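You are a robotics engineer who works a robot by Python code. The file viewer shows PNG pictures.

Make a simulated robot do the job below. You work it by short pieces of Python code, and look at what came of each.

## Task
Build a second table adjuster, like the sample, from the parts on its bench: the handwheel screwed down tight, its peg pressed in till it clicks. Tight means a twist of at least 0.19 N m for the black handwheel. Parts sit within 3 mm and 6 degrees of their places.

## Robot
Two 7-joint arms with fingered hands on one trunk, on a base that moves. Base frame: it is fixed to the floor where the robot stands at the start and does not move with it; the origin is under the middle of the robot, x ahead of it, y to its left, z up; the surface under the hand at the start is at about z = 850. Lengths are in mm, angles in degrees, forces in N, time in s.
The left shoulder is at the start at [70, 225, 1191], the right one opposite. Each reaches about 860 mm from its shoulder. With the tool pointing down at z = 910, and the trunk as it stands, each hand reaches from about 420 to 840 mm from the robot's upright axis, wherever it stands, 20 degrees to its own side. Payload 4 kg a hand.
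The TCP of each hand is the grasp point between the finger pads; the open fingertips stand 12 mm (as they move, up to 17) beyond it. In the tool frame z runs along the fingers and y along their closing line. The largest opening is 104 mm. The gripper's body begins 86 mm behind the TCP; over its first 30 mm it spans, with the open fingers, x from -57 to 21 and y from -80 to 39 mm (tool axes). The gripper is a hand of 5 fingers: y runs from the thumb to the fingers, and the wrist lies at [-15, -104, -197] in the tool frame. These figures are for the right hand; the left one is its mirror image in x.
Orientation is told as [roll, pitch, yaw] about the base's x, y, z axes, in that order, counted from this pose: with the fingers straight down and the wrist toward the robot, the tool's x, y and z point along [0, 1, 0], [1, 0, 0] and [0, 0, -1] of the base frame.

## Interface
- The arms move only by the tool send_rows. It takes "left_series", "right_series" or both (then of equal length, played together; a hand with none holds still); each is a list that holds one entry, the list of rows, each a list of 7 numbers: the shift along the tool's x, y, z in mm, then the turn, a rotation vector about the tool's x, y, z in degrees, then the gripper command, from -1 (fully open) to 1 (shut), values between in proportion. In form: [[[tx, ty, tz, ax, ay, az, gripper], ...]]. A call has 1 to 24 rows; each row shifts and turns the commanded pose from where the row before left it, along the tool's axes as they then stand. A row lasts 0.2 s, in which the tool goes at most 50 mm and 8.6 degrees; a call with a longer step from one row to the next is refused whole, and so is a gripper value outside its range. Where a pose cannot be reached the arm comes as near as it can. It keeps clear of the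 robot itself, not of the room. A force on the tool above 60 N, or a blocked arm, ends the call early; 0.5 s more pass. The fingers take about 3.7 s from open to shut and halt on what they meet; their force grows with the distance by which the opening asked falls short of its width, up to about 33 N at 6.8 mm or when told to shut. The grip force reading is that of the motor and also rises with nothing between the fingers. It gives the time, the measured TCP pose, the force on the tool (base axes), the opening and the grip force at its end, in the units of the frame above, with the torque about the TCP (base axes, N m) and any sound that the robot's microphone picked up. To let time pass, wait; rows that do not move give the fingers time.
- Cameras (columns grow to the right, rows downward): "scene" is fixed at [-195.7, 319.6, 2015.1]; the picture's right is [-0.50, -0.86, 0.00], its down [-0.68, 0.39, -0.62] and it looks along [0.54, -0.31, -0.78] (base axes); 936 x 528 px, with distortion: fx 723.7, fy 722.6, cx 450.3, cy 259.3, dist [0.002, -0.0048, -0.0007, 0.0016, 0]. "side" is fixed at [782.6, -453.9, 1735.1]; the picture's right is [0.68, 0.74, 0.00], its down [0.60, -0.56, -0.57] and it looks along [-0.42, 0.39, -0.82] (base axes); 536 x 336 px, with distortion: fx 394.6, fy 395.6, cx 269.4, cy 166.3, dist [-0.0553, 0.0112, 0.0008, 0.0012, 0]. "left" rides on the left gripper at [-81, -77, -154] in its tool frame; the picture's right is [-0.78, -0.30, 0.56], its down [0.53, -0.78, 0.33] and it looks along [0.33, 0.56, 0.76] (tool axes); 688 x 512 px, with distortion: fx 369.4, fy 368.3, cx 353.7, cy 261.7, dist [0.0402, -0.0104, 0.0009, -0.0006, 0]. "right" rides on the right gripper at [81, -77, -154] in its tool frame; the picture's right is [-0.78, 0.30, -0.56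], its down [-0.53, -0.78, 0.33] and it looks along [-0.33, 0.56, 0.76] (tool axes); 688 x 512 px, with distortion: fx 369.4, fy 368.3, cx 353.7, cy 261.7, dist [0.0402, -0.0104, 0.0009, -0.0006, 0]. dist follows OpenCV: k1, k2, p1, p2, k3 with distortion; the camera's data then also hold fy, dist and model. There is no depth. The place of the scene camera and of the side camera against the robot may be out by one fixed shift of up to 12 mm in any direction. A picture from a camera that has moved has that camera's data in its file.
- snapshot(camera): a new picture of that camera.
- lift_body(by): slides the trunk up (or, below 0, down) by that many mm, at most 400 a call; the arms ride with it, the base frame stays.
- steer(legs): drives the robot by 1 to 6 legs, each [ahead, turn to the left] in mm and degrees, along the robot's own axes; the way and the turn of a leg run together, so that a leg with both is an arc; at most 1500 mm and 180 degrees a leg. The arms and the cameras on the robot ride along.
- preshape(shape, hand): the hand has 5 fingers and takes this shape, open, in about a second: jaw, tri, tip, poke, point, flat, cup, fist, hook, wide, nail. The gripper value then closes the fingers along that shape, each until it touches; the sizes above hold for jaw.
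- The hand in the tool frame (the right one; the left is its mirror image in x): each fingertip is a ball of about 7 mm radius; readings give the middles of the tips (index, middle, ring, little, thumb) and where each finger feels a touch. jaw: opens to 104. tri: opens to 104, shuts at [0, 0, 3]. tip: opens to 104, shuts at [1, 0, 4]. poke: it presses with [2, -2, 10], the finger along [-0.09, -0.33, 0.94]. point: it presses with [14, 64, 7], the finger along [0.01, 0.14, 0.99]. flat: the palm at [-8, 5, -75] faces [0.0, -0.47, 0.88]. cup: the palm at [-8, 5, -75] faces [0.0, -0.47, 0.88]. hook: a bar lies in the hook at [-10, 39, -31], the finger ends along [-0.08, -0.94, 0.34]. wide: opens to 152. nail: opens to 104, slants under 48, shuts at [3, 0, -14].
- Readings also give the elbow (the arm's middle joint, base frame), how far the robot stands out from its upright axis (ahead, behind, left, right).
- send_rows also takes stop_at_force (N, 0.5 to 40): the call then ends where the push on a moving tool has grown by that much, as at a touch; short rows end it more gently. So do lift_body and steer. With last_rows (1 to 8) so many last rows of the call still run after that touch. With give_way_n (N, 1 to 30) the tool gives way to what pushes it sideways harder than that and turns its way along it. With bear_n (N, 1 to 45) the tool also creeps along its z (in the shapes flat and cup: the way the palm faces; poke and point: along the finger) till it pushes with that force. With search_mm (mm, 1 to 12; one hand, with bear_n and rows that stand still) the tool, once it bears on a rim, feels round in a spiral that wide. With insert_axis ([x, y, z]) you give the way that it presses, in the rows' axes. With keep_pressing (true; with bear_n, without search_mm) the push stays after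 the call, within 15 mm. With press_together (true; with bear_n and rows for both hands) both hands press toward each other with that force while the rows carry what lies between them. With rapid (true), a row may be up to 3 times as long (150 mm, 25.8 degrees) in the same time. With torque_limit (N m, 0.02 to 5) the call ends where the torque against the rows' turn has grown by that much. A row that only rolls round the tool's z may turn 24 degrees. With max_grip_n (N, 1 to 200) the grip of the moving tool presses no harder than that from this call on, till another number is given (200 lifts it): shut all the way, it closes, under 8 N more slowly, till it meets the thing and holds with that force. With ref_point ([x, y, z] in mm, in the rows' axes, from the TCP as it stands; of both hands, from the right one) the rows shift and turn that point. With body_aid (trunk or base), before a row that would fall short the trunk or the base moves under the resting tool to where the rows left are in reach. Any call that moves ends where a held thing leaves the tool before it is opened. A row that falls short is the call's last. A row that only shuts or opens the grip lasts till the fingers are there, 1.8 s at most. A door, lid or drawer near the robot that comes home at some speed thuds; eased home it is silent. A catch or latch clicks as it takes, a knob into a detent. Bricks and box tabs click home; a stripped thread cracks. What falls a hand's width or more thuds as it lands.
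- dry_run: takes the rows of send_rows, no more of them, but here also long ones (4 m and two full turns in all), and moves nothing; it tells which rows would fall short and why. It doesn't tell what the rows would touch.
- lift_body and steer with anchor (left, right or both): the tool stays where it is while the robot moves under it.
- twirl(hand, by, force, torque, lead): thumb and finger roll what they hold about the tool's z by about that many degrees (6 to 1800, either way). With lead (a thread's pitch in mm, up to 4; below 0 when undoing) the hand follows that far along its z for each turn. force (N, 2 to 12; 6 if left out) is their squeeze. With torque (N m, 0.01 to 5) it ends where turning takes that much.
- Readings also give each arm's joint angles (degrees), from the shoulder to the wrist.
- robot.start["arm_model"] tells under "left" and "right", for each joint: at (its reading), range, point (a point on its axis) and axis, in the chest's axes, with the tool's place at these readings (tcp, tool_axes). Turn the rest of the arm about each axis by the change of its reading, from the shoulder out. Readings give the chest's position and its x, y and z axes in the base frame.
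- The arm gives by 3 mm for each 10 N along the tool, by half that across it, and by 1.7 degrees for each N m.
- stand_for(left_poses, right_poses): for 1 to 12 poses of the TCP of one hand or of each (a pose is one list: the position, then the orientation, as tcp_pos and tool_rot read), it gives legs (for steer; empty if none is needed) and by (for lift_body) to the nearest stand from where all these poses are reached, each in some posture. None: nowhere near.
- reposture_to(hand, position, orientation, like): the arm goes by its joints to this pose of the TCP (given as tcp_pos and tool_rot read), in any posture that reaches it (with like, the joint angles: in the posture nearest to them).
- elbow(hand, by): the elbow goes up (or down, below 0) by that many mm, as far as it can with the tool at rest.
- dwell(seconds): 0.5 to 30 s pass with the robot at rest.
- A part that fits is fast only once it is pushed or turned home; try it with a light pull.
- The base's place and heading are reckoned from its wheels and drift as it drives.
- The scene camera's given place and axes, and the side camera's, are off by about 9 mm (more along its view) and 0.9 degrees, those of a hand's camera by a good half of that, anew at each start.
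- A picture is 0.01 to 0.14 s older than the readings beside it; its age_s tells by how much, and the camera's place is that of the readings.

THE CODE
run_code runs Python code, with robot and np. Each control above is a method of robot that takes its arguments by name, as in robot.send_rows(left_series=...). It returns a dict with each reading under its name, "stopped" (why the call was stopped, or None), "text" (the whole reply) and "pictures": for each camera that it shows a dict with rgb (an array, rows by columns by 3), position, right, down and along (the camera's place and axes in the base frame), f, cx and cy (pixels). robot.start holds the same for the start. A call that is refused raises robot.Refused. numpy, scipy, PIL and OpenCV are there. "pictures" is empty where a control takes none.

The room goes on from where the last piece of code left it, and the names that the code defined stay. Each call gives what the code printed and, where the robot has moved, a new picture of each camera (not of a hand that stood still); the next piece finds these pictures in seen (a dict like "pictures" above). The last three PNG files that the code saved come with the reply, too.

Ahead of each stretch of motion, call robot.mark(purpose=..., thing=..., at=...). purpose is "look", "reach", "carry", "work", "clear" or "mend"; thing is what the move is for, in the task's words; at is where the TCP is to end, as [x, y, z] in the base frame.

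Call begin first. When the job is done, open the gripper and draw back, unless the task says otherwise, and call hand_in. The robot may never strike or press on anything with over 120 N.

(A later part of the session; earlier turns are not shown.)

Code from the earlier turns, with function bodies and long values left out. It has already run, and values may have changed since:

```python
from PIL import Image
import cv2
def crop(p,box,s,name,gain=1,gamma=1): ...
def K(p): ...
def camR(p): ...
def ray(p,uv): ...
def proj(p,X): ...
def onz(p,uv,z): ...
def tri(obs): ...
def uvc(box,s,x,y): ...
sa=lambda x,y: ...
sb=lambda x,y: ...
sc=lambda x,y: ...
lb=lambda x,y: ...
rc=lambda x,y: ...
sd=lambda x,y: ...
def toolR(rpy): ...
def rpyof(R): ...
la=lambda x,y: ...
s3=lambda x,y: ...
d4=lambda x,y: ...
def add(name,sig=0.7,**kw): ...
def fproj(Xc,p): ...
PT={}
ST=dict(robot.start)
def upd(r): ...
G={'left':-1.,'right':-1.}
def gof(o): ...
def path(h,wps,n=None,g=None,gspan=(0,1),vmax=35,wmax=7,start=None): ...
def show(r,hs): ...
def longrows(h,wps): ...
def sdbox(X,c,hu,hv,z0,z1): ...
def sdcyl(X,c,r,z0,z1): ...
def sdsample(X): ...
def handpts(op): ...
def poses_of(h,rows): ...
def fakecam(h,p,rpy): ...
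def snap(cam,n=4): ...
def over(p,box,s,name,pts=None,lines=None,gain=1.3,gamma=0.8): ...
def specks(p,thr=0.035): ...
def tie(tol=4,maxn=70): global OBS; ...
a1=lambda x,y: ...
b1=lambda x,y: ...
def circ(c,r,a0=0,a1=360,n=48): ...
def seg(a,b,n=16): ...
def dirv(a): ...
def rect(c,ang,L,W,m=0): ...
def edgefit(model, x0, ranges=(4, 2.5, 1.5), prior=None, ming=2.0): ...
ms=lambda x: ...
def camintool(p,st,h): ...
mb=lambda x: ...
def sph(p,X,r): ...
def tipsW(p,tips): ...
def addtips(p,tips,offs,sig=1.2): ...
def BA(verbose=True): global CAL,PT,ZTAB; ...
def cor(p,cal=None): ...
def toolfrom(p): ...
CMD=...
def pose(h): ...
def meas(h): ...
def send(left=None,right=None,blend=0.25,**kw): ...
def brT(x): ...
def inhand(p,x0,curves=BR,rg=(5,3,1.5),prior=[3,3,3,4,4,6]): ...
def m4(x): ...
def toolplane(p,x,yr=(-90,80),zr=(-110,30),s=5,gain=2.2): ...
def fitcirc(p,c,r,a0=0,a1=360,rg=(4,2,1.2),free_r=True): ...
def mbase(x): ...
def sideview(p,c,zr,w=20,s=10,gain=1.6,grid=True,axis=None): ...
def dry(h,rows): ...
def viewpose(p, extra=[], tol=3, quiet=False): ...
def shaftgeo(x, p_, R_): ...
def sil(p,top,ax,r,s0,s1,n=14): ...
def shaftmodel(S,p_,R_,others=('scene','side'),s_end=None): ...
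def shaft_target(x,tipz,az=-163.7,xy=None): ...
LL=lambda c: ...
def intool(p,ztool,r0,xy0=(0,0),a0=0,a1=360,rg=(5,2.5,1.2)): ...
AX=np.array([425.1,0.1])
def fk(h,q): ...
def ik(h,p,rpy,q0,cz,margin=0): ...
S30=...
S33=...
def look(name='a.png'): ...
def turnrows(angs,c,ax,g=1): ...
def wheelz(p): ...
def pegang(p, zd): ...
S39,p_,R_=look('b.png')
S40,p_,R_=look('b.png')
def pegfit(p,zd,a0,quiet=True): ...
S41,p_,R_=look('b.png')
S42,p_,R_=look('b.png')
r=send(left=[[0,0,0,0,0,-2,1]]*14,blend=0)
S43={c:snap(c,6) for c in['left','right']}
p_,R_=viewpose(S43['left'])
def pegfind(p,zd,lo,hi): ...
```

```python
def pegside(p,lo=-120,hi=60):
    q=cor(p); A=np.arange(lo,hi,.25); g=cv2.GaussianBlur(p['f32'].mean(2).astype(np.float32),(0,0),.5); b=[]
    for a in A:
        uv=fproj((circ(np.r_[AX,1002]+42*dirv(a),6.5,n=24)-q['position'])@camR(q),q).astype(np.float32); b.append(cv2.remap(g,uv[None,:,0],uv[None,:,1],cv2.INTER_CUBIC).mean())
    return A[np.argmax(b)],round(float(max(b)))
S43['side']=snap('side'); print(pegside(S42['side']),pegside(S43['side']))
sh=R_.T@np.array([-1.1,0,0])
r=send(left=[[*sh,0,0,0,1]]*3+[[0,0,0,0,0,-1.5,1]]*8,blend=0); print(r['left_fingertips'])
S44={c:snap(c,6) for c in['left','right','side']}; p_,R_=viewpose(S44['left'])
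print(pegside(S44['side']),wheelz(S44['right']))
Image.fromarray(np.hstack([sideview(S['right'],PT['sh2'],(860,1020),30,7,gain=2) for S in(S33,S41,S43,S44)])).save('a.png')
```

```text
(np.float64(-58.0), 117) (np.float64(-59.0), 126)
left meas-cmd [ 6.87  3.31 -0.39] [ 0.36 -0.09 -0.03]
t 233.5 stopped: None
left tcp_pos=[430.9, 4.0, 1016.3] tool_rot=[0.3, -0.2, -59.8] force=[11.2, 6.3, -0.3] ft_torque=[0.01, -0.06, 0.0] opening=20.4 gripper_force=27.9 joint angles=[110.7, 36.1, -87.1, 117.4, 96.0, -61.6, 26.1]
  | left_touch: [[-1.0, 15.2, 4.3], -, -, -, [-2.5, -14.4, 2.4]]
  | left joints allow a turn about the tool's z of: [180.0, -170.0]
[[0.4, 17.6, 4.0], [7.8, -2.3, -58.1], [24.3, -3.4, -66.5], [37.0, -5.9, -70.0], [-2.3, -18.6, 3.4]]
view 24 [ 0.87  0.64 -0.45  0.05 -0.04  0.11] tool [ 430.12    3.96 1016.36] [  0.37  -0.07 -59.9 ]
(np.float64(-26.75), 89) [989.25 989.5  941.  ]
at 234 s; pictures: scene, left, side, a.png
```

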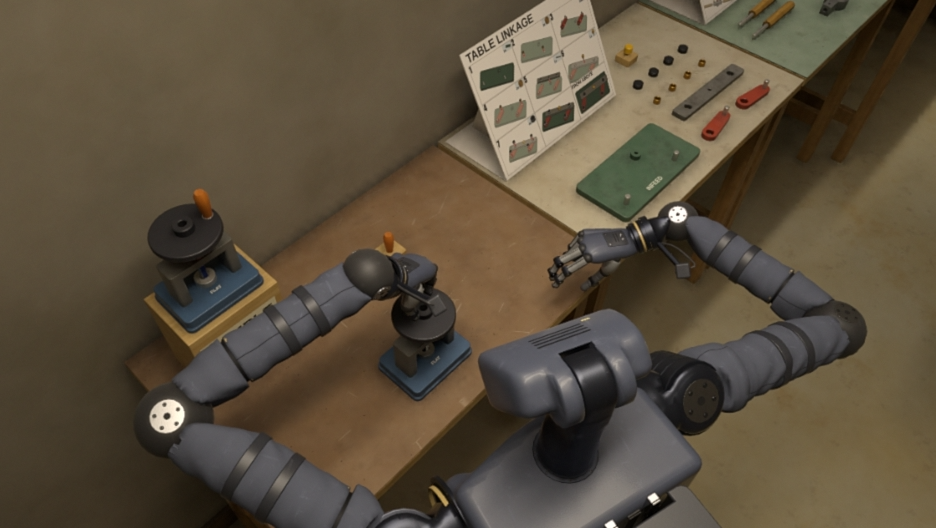

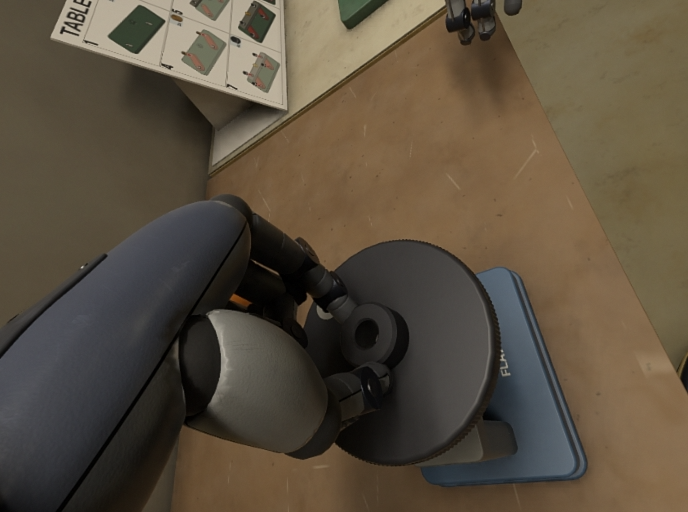

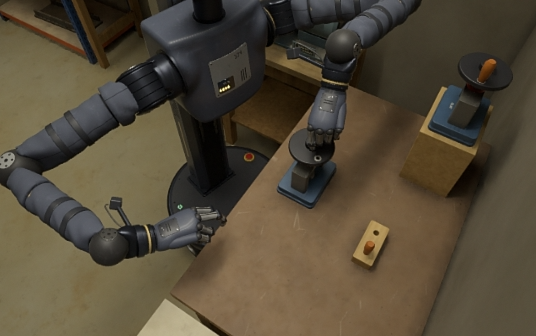

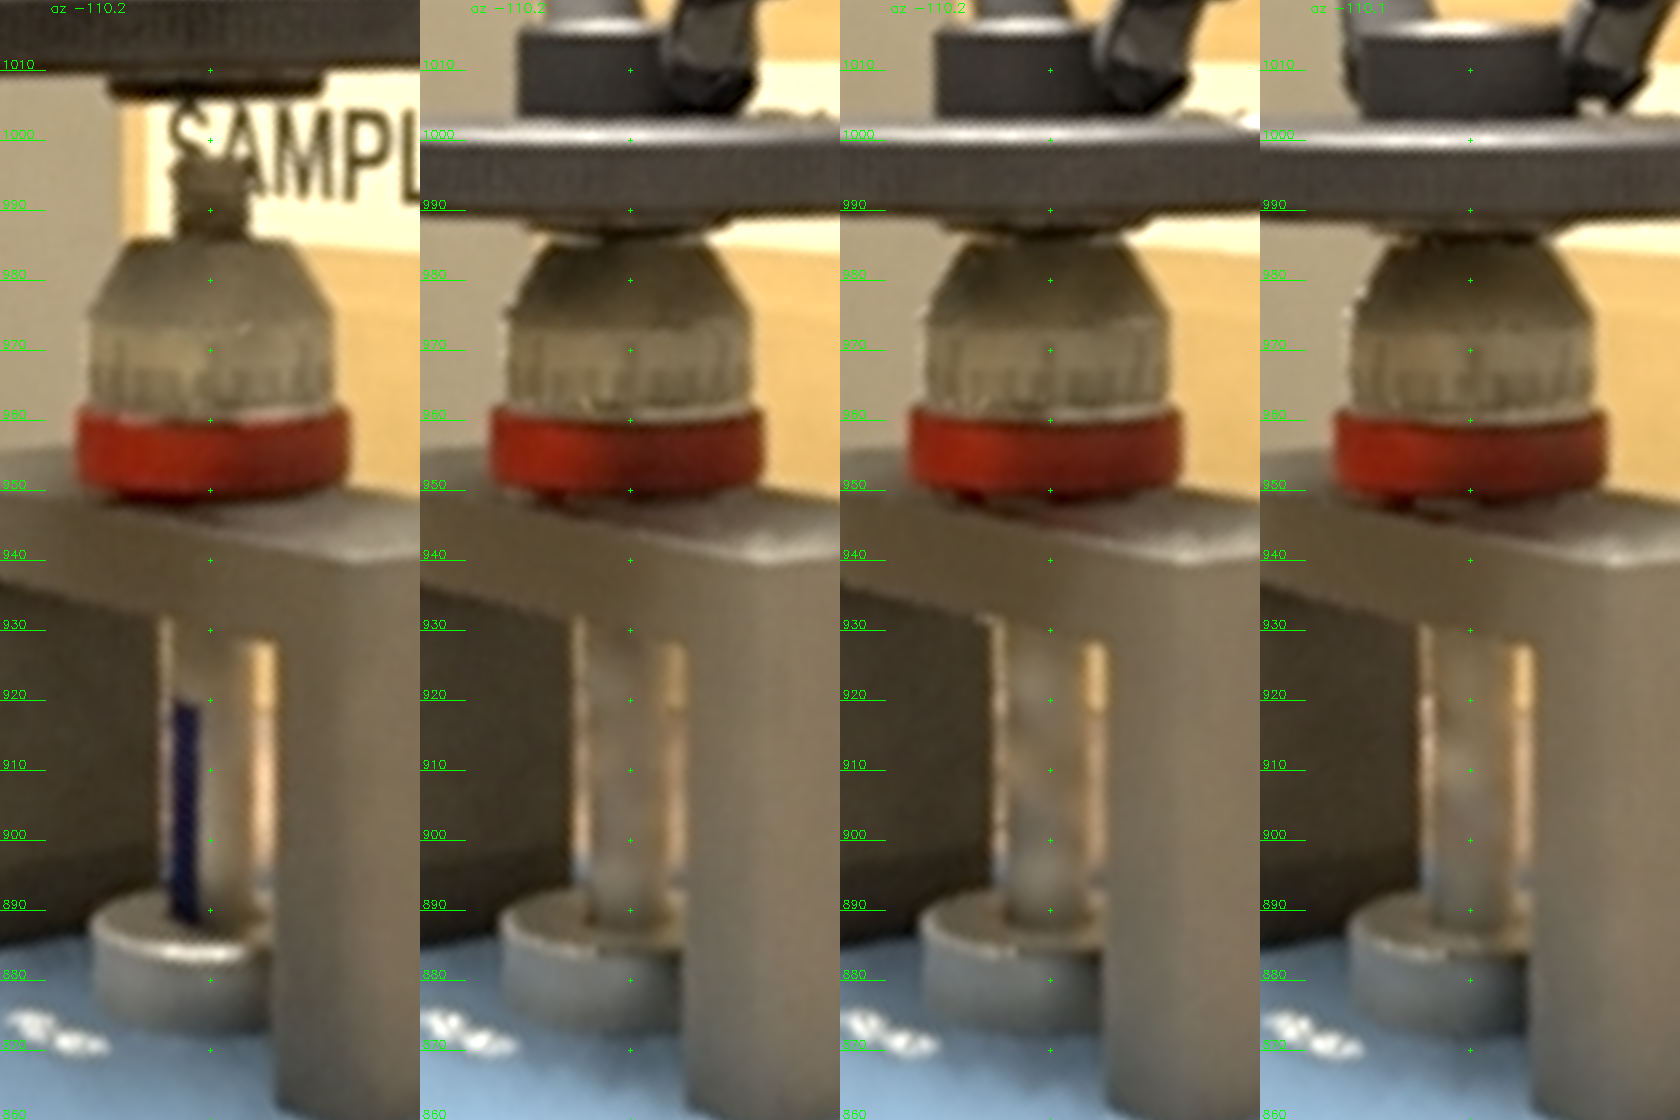

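```python
def strip(p,z0,z1,w=22,s=10):
    q=cor(p); c=PT['sh2']; d=c-q['position']; d[2]=0; d/=np.linalg.norm(d); e=np.cross(d,[0,0,1])
    U,Z=np.meshgrid(np.arange(-w,w,1/s),np.arange(z0,z1,.2)); X=c+U.reshape(-1,1)*e; X[:,2]=Z.ravel()
    uv=fproj((X-q['position'])@camR(q),q).astype(np.float32)
    return cv2.remap(p['f32'].astype(np.float32),uv[:,0].reshape(U.shape),uv[:,1].reshape(U.shape),cv2.INTER_CUBIC).mean(0)
def profs(SS,name):
    ims=[]
    for nm,S in SS:
        im=np.full((230,1320,3),255,np.uint8)
        for (z0,z1),th in(((898,916),2),((923,927),1)):
            a=strip(S['right'],z0,z1,11)
            for ch,col in((0,(255,0,0)),(2,(0,0,255))): cv2.polylines(im,[np.c_[np.arange(len(a))*6,225-a[:,ch]*1.5].astype(np.int32)],False,col,th)
        for u in range(-10,11,2): cv2.line(im,((u+11)*60,0),((u+11)*60,230),(200,200,200),1); cv2.putText(im,str(u),((u+11)*60,225),0,.4,(0,0,0))
        cv2.putText(im,nm,(5,20),0,.6,(0,0,0)); ims.append(im)
    Image.fromarray(np.vstack(ims)).save(name)
profs([('33',S33),('39',S39),('40',S40),('41',S41),('43',S43),('44',S44)],'a.png')
print(ST['robot x, y, heading'],ST['chest position'],ST['chest axes'])
```

```text
[-0.4, 3.3, -0.1] [3.5, 0.1, 1079.0] [[1.0, 0.0, -0.0023], [0.0, 1.0, -0.0012], [0.0023, 0.0012, 1.0]]
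at 234 s; pictures: a.png
```

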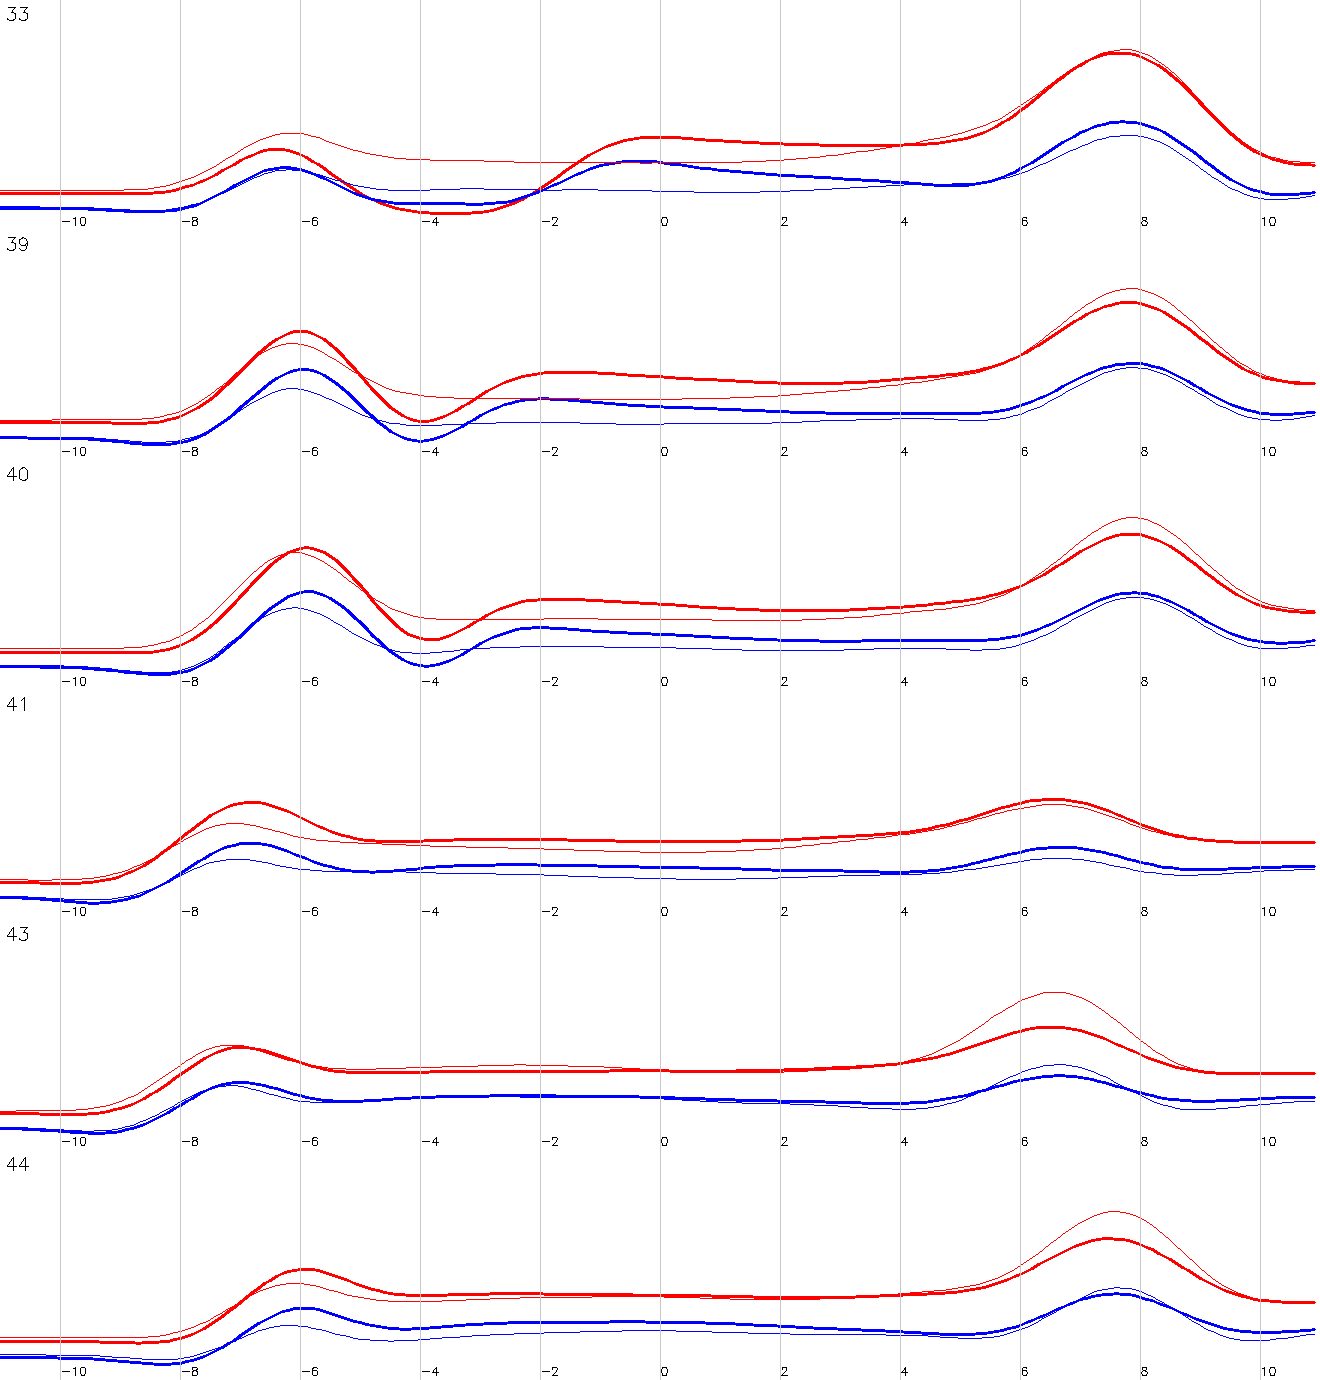

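```python
robot.mark(purpose='mend',thing='handwheel',at=[426,0,1015])
r=upd(robot.preshape(shape='tri',hand='left')); G['left']=-1; show(r,['left']); print(r['left_fingertips'])
S45={c:snap(c,6) for c in['side','right','left']}; p_,R_=viewpose(S45['left']); CMD['left']=(p_,rpyof(R_))
print(pegside(S45['side']),pegfind(S45['left'],1002,-60,30),wheelz(S45['right']))
Ch,rh,_=fitcirc(S45['left'],np.r_[AX,1015.3],6.7,rg=(3,1.5,1))
Image.fromarray(np.hstack([sideview(S['right'],PT['sh2'],(860,1020),30,7,gain=2) for S in(S40,S43,S44,S45)])).save('a.png')
profs([('40',S40),('44',S44),('45',S45)],'b.png')
```

```text
t 234.4 stopped: None
left tcp_pos=[423.1, -0.1, 1017.9] tool_rot=[0.1, -0.1, -60.2] force=[-0.9, -0.3, -1.1] ft_torque=[0.0, 0.0, -0.03] opening=93.9 gripper_force=0.0 joint angles=[110.8, 35.8, -87.0, 117.8, 96.2, -61.5, 26.6]
[[-7.8, 55.0, 4.1], [10.0, 50.1, 3.9], [25.3, -6.8, -56.7], [36.0, -8.0, -62.7], [0.6, -57.9, 1.7]]
view 21 [-0.63  0.15 -0.06 -0.01 -0.01 -0.06] tool [ 423.5     0.47 1017.18] [  0.21   0.05 -60.16]
fit [463.15 -18.92   4.54] mad 0.02 n 51
(np.float64(-103.5), 78) (array([ 463.15,  -18.92, 1002.  ]), np.float64(-26.55270325624642), np.float64(42.54002026148738)) [989.25 989.12 947.  ]
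fit [425.7   -0.37   6.78] mad 0.11 n 44
at 236 s; pictures: scene, left, side, a.png, b.png
```

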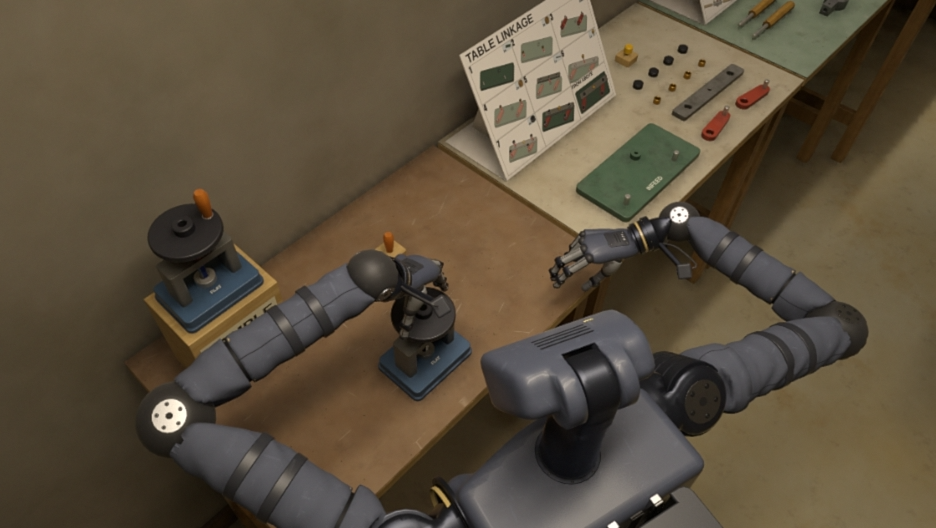

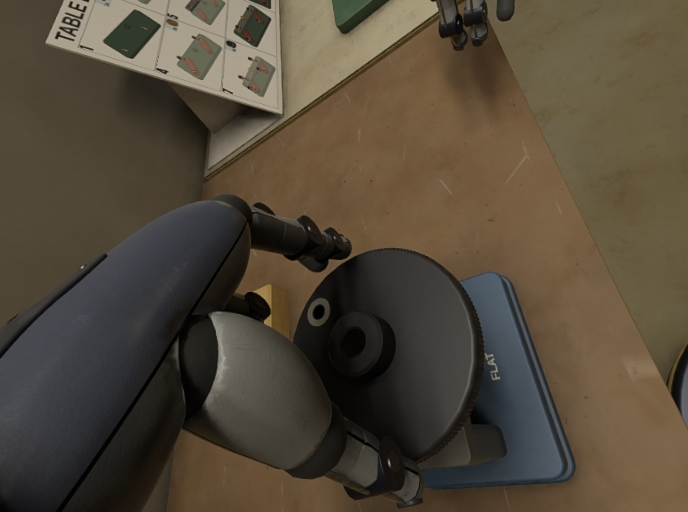

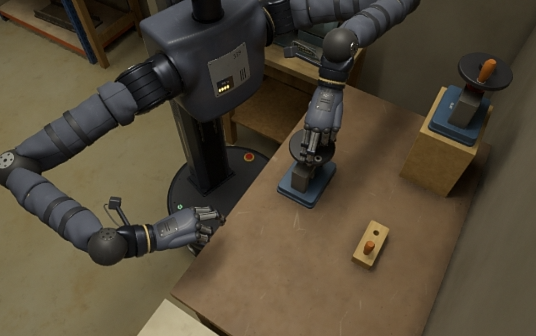

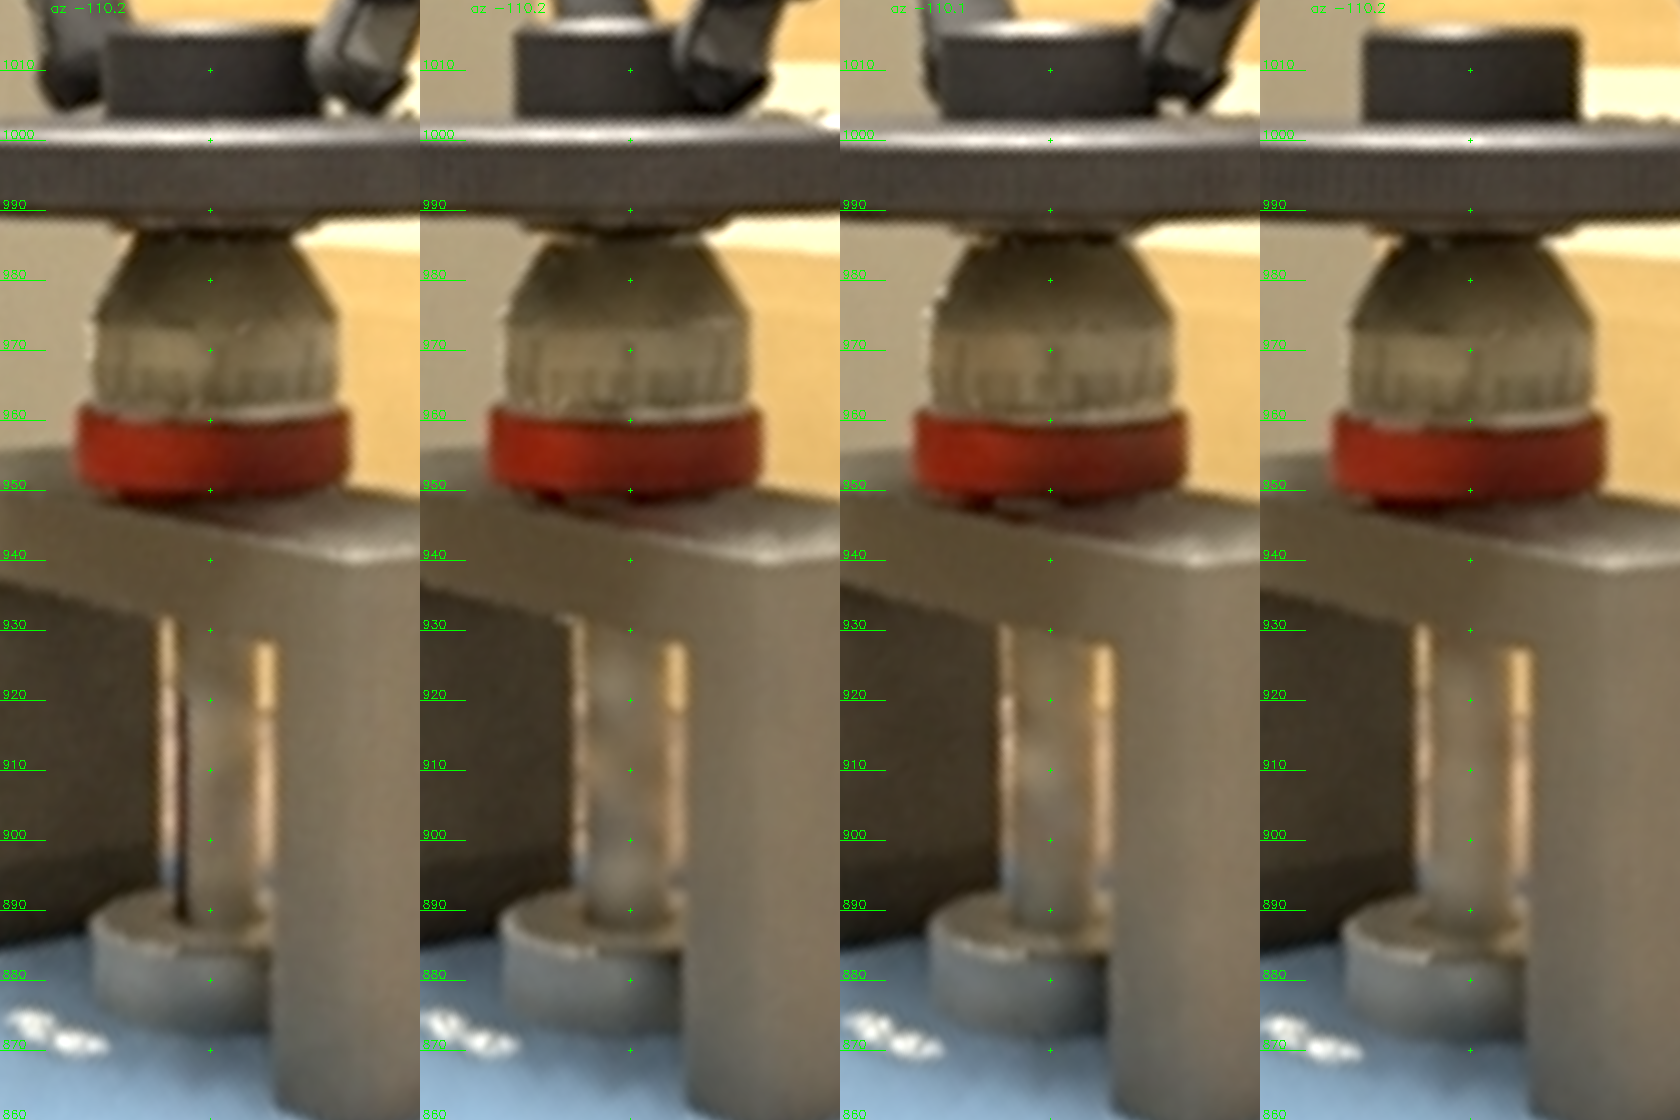

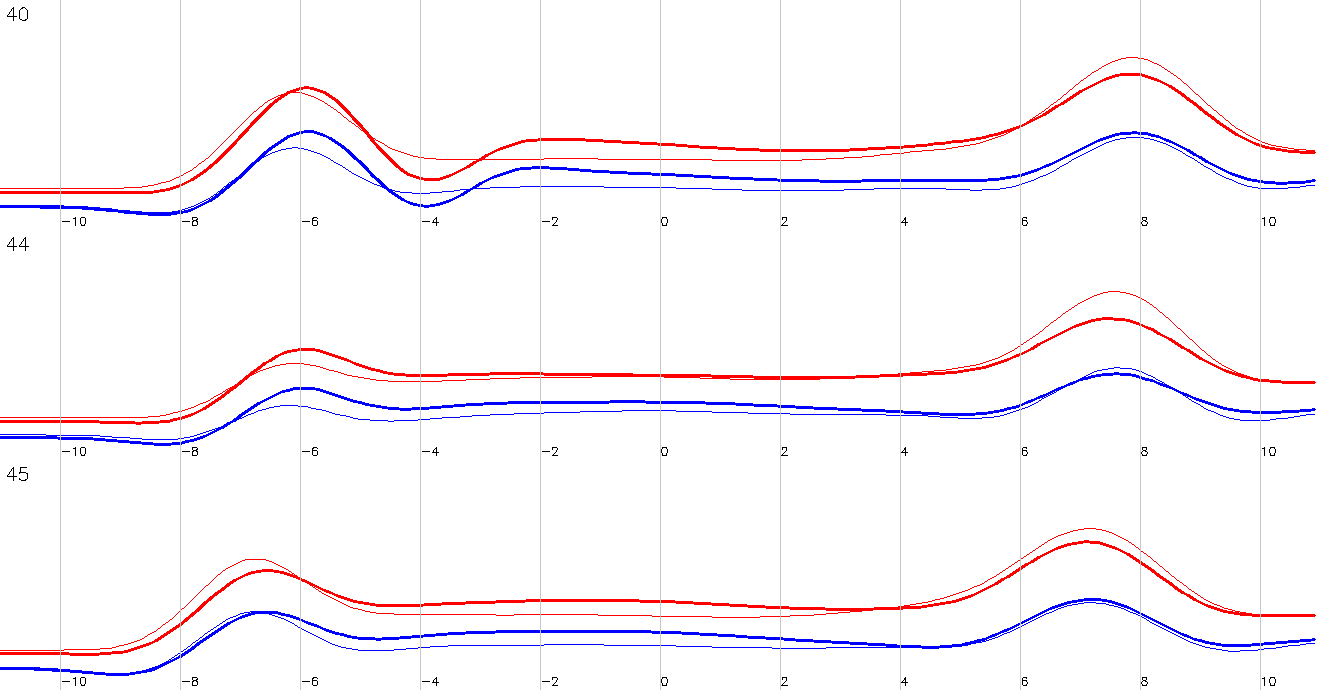

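```python
yw=-58; tg=np.r_[425.5,-0.1,1015.0]-toolR([0,0,yw])@np.array([0.6,-1.0,0])
r=send(left=path('left',[[*tg,0,0,yw]],n=11,g=gof(48)),max_grip_n=20)
r=send(left=[[0,0,0,0,0,0,1]],max_grip_n=20,blend=0); print(r['left_fingertips'])
S46={c:snap(c,4) for c in['side','right','left']}; p_,R_=viewpose(S46['left'])
print(pegside(S46['side'],-80,30),wheelz(S46['right']))
```

```text
left meas-cmd [-0.82 -0.63  0.8 ] [-0.3 -0.1  0.4]
t 241.0 stopped: None
left tcp_pos=[424.7, -1.9, 1015.8] tool_rot=[-0.3, -0.1, -57.6] force=[-0.5, 0.3, 0.3] ft_torque=[0.01, 0.0, -0.01] opening=48.4 gripper_force=0.0 joint angles=[111.0, 35.5, -87.5, 118.1, 94.7, -61.5, 30.1]
  | left joints allow a turn about the tool's z of: [180.0, -170.0]
left meas-cmd [-1.02 -0.28  0.9 ] [-0.22 -0.08  0.3 ]
t 243.0 stopped: None
left tcp_pos=[424.3, -1.7, 1016.1] tool_rot=[-0.3, -0.1, -57.6] force=[-2.0, -0.3, 0.2] ft_torque=[-0.01, -0.01, 0.0] opening=21.4 gripper_force=14.3 joint angles=[111.0, 35.5, -87.5, 118.1, 94.7, -61.5, 30.2]
  | left_mean force: [-0.63, 0.41, 0.58]
  | left_touch: [[-6.7, 12.2, 4.1], [8.3, 12.9, 3.3], -, -, [0.4, -18.0, 3.5]]
  | right_mean force: [-0.08, -0.26, -0.09]
  | left joints allow a turn about the tool's z of: [180.0, -170.0]
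[[-9.4, 15.1, 3.9], [8.9, 16.3, 3.7], [25.4, -7.8, -60.6], [36.1, -7.8, -65.9], [0.4, -21.3, 3.0]]
view 25 [ 0.99 -0.22 -0.97  0.05  0.06 -0.05] tool [ 424.61   -1.12 1015.69] [ -0.33  -0.06 -57.61]
(np.float64(-80.0), 63) [989.25 989.25 947.  ]
at 243 s; pictures: scene, left, side
```

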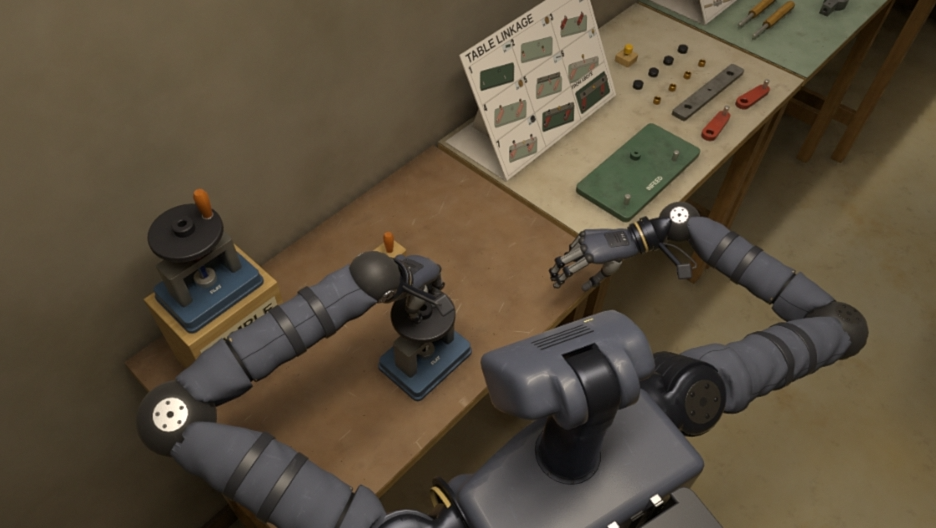

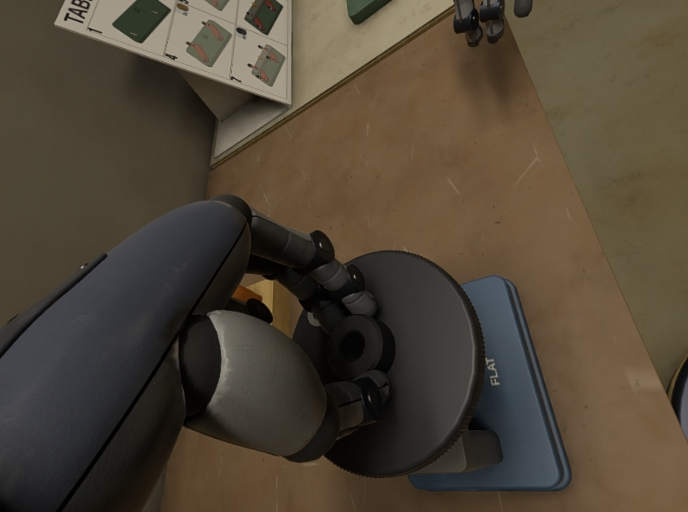

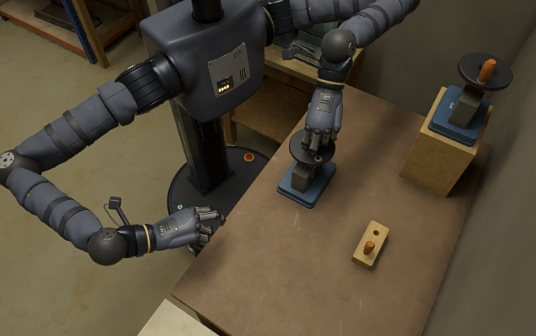

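```python
CMD['left']=(p_,rpyof(R_))
robot.mark(purpose='work',thing='handwheel',at=[425,-1,1014])
axv=R_.T@np.array([0,0,-1.]); cw=np.array([0.6,-1.2,3])
r=send(left=[[0,0,0,0,0,0,1]]*5+turnrows([1.5]*12,cw,axv),bear_n=25,torque_limit=0.29,keep_pressing=True); print(r['left_fingertips'])
def state():
    S={c:snap(c,4) for c in['side','right','left']}; p_,R_=viewpose(S['left'])
    print(pegside(S['side'],-75,30),wheelz(S['right']))
    Image.fromarray(np.hstack([sideview(S['right'],PT['sh2'],(860,1020),30,6,gain=2),crop(S['left'],(280,240,500,480),4,'a.png',2,.8),crop(S['side'],(290,115,338,175),16,'a.png',1.6,.8)])).save('a.png'); return S,p_,R_
S47,p_,R_=state()
```

```text
left meas-cmd [-0.19 -0.6  -0.09] [ 0.13 -0.34  0.21]
t 246.8 stopped: None
left tcp_pos=[424.0, -1.7, 1015.6] tool_rot=[-0.2, -0.4, -75.4] force=[-1.3, 2.8, 24.2] ft_torque=[0.12, 0.24, 0.03] opening=23.0 gripper_force=19.7 joint angles=[104.9, 35.3, -83.0, 112.4, 105.0, -62.3, 4.6]
  | left_still pressing with: 25
  | left_touch: [[-8.1, 15.0, 7.9], [7.5, 12.4, 3.6], -, -, [-1.5, -21.4, 6.7]]
  | left joints allow a turn about the tool's z of: [170.0, -190.0]
[[-7.9, 16.5, 3.3], [10.1, 15.9, 2.1], [24.7, -3.9, -65.4], [36.4, -5.7, -70.0], [-1.8, -22.2, 2.9]]
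view 17 [ 0.26  0.76 -0.45 -0.12 -0.02 -0.01] tool [ 424.54   -1.98 1014.36] [ -0.1   -0.19 -75.35]
(np.float64(-40.0), 71) [989.5  989.5  941.38]
at 247 s; pictures: scene, left, side
```

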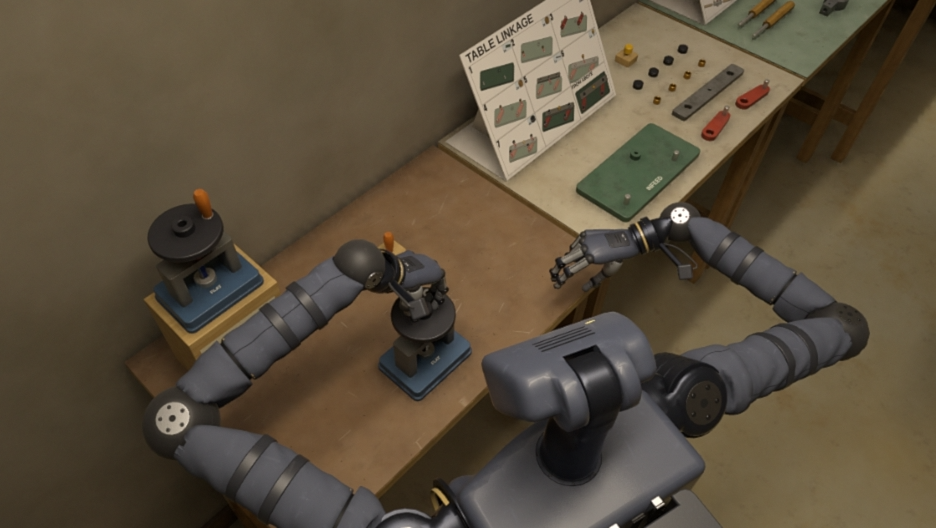

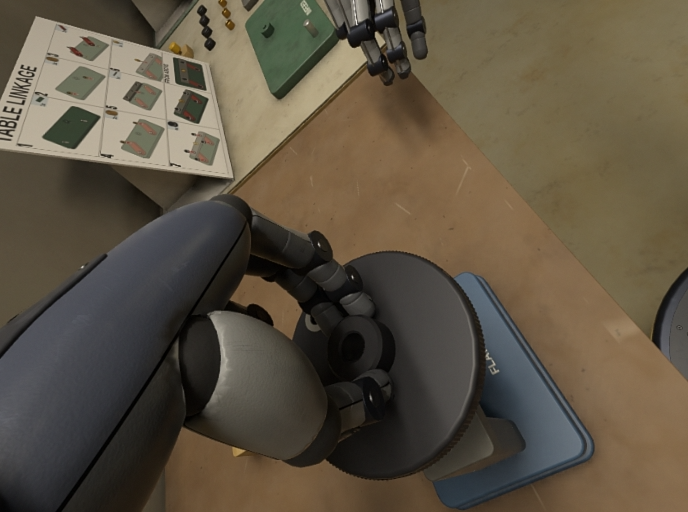

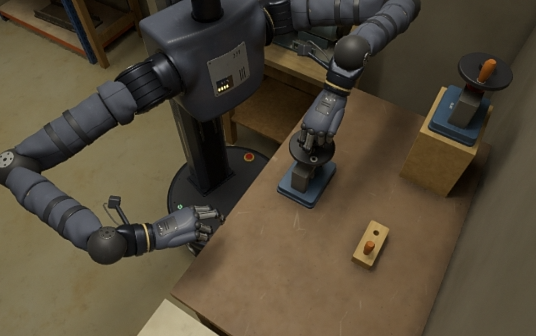

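```python
CMD['left']=(p_,rpyof(R_))
r=send(left=turnrows([2]*5+[1.5]*12,cw,axv),bear_n=25,torque_limit=0.27,keep_pressing=True); print(r['left_fingertips'])
S48,p_,R_=state(); Image.open('a.png').save('s48.png')
```

```text
left meas-cmd [0.54 0.31 1.14] [-0.14 -0.83  0.45]
t 252.3 stopped: None
left tcp_pos=[424.5, -1.4, 1015.5] tool_rot=[-0.2, -0.9, -102.9] force=[0.6, 1.0, 25.7] ft_torque=[0.01, 0.24, 0.22] opening=23.3 gripper_force=19.7 joint angles=[97.3, 30.7, -76.0, 101.5, 118.9, -73.1, -29.8]
  | left_still pressing with: 25
  | left_touch: [[-8.0, 15.9, 8.6], [7.6, 11.0, 3.2], -, -, [-3.9, -19.9, 5.1]]
  | left joints allow a turn about the tool's z of: [140.0, -220.0]
[[-8.4, 17.3, 4.4], [9.3, 14.9, 3.0], [24.7, -3.9, -65.4], [36.4, -5.7, -70.0], [-4.9, -21.9, 1.7]]
view 15 [ 0.42 -0.33 -0.16 -0.04  0.02 -0.14] tool [ 425.13   -1.39 1014.05] [  -0.13   -0.68 -102.75]
(np.float64(-60.0), 99) [989.38 989.38 941.25]
at 252 s; pictures: scene, left, side
```

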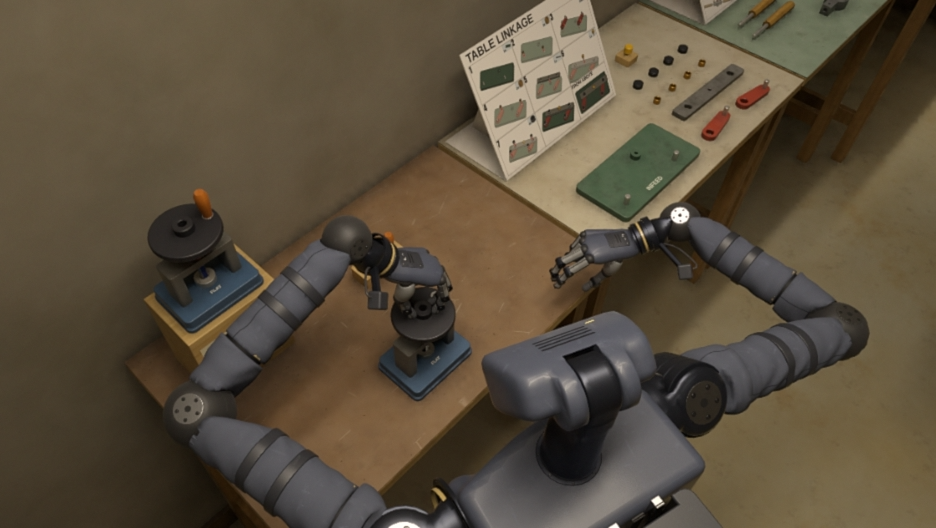

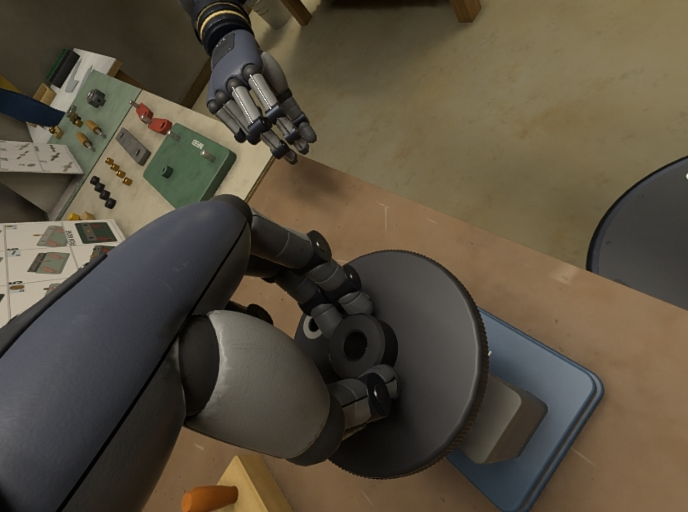

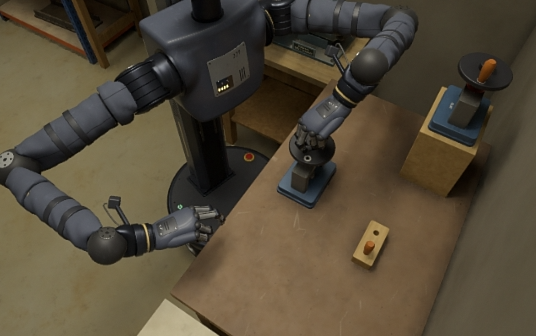

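```python
import inspect
print(p_, rpyof(R_), axv, cw, G, CMD)
```

```text
[ 425.13   -1.39 1014.05] [  -0.13   -0.68 -102.75] [ 0.01 -0.    1.  ] [ 0.6 -1.2  3. ] {'left': 1.0, 'right': -0.15384615384615374} {'left': (array([ 424.5,   -1.4, 1015.5]), array([  -0.2,   -0.9, -102.9])), 'right': (array([ 392.54, -300.18,  921.65]), array([ -0.12, -32.09,  72.09]))}
at 252 s; pictures: none, as the robot has not moved
```

```python
robot.mark(purpose="work",thing="black handwheel",at=[425,0,1014])
rows=turnrows([1.2]*4+[0,0],cw,axv,1)
r=send(left=rows,bear_n=30,keep_pressing=True,torque_limit=0.08,max_grip_n=20)
S50,p_,R_=state()
import shutil; Image.open('a.png').save('s50.png')
```

```text
left meas-cmd [-0.12 -0.37 -0.1 ] [ 0.03  0.19 -0.1 ]
t 254.1 stopped: None
left tcp_pos=[424.3, -1.7, 1015.4] tool_rot=[-0.1, -0.7, -107.8] force=[0.8, 0.8, 31.4] ft_torque=[0.08, 0.21, 0.2] opening=23.5 gripper_force=20.1 joint angles=[96.4, 29.4, -75.0, 99.4, 120.6, -75.8, -35.1]
  | left_mean force: [1.35, 0.99, 30.38]
  | left_still pressing with: 30
  | left_touch: [[-9.8, 15.8, 8.0], [8.2, 10.9, 3.5], -, -, [-4.5, -19.8, 5.8]]
  | right_mean force: [-0.19, -0.11, 0.12]
  | left joints allow a turn about the tool's z of: [130.0, -220.0]
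view 8 [ 0.26  0.12 -0.45 -0.02  0.03 -0.05] tool [ 424.95   -1.59 1014.11] [  -0.05   -0.61 -107.78]
(np.float64(-64.25), 101) [989.25 989.25 941.12]
at 254 s; pictures: scene, left, side
```

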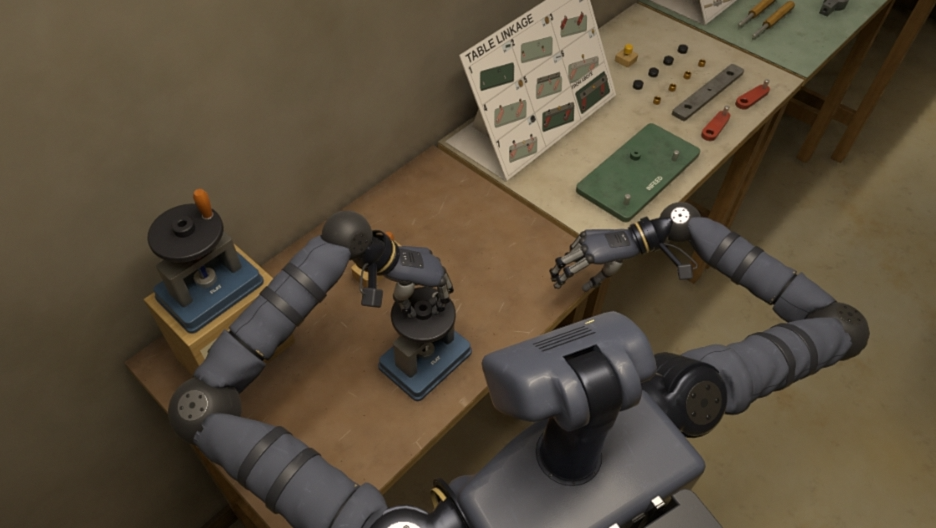

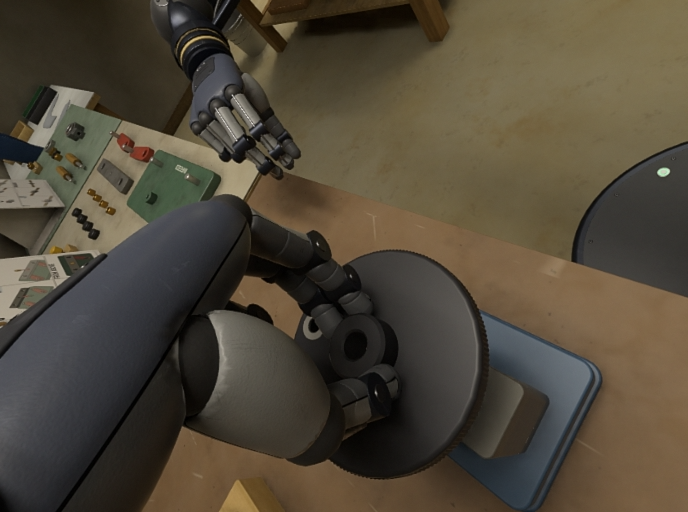

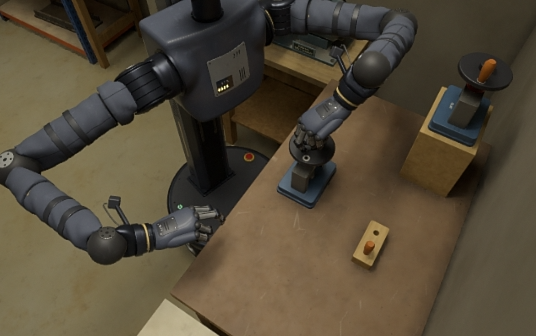

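View /workdir/runs/start0/s50.png

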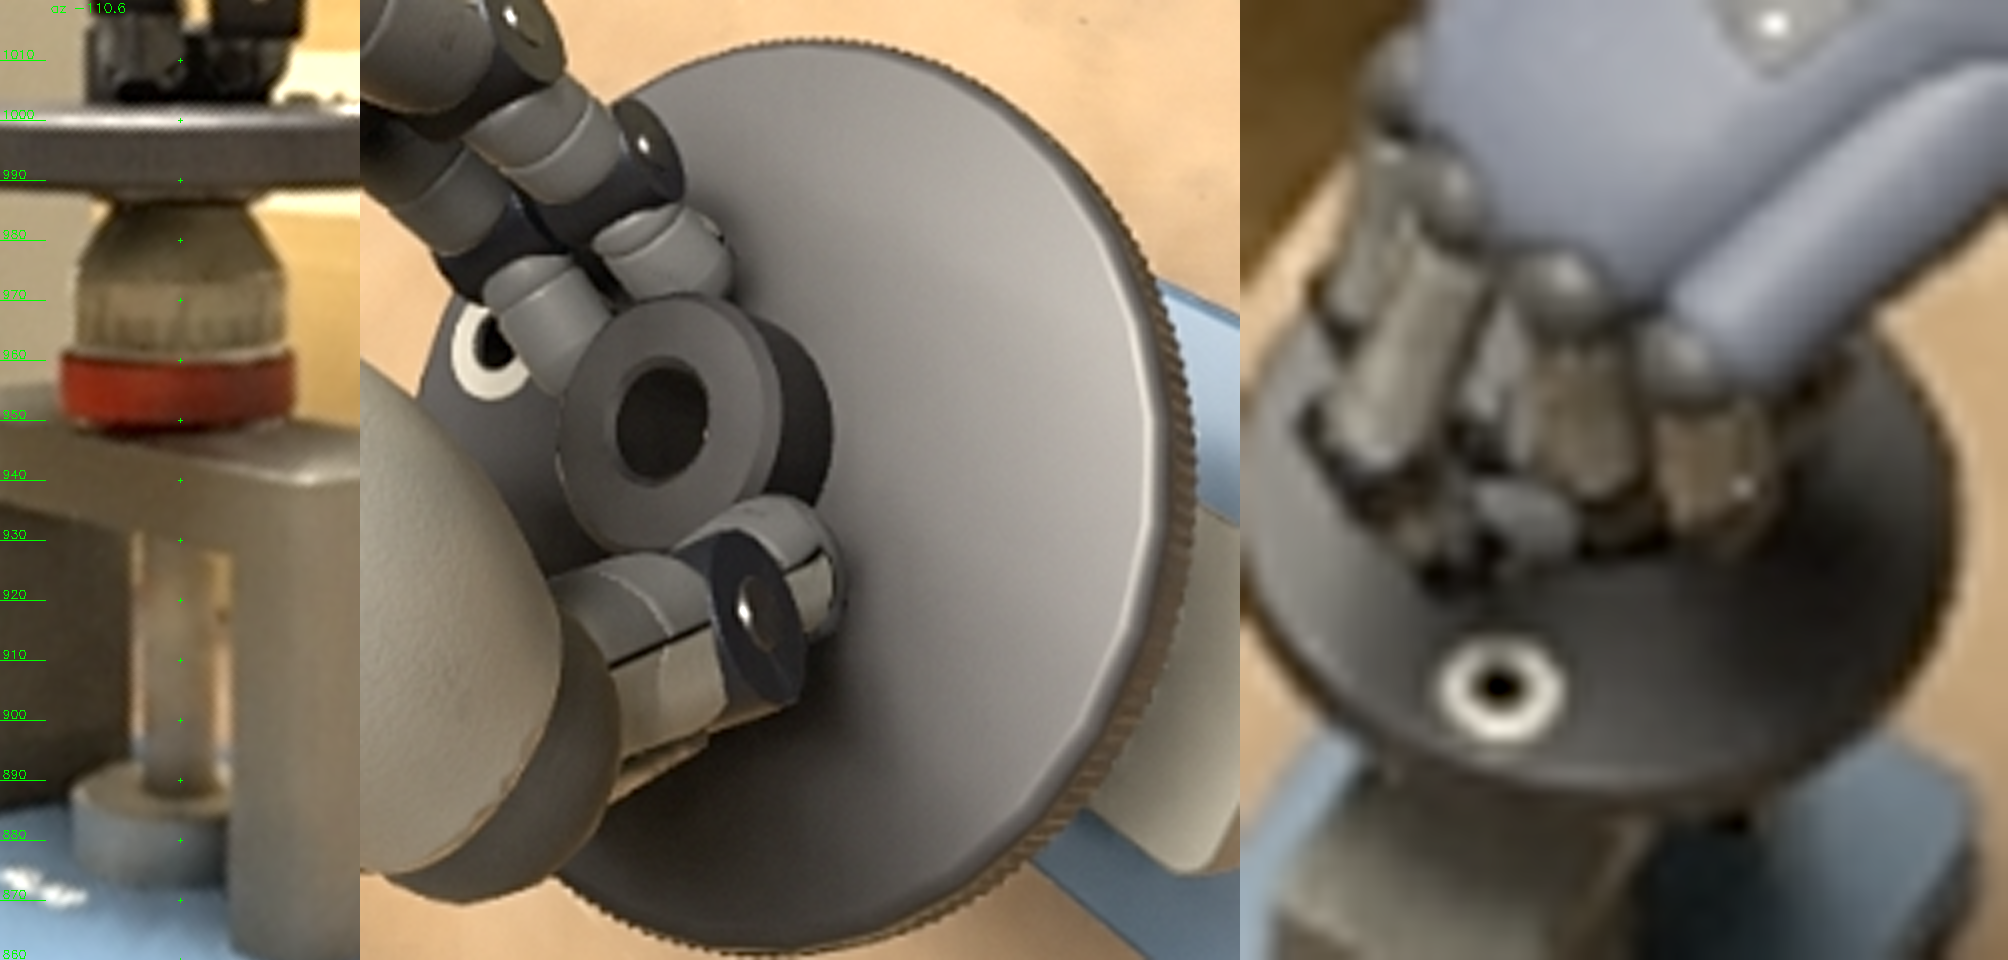

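```python
import os
robot.mark(purpose="work",thing="black handwheel",at=[425,1,1014])
d=R_.T@np.array([0,1,0.])
rows=turnrows([0.3,0.5,1,1,1,0,0],cw,axv,1)
for i,k in enumerate([0.9,0.9,0.5]):
    for j in range(3): rows[i][j]+=float(k*d[j])
r=send(left=rows,bear_n=30,keep_pressing=True,torque_limit=0.11,max_grip_n=20)
S51,p_,R_=state()
```

```text
left meas-cmd [ 0.15 -1.76  0.  ] [ 0.06 -0.02  0.1 ]
t 256.9 stopped: None
left tcp_pos=[424.4, -1.1, 1015.4] tool_rot=[0.0, -0.7, -111.5] force=[3.0, -1.5, 28.7] ft_torque=[-0.08, 0.12, 0.17] opening=23.7 gripper_force=19.5 joint angles=[95.7, 28.5, -74.3, 98.0, 121.7, -78.0, -38.9]
  | left_mean force: [2.64, -1.13, 29.54]
  | left_still pressing with: 30
  | left_touch: [[-9.0, 16.2, 9.0], [8.6, 11.2, 2.9], -, -, [-4.8, -19.7, 5.7]]
  | right_mean force: [-0.15, -0.01, 0.15]
  | left joints allow a turn about the tool's z of: [130.0, -220.0]
view 7 [ 0.38 -0.6  -0.23 -0.02  0.01 -0.01] tool [ 425.15   -0.76 1014.11] [   0.15   -0.68 -111.54]
(np.float64(-67.5), 99) [989.25 989.38 941.12]
at 257 s; pictures: scene, left, side
```

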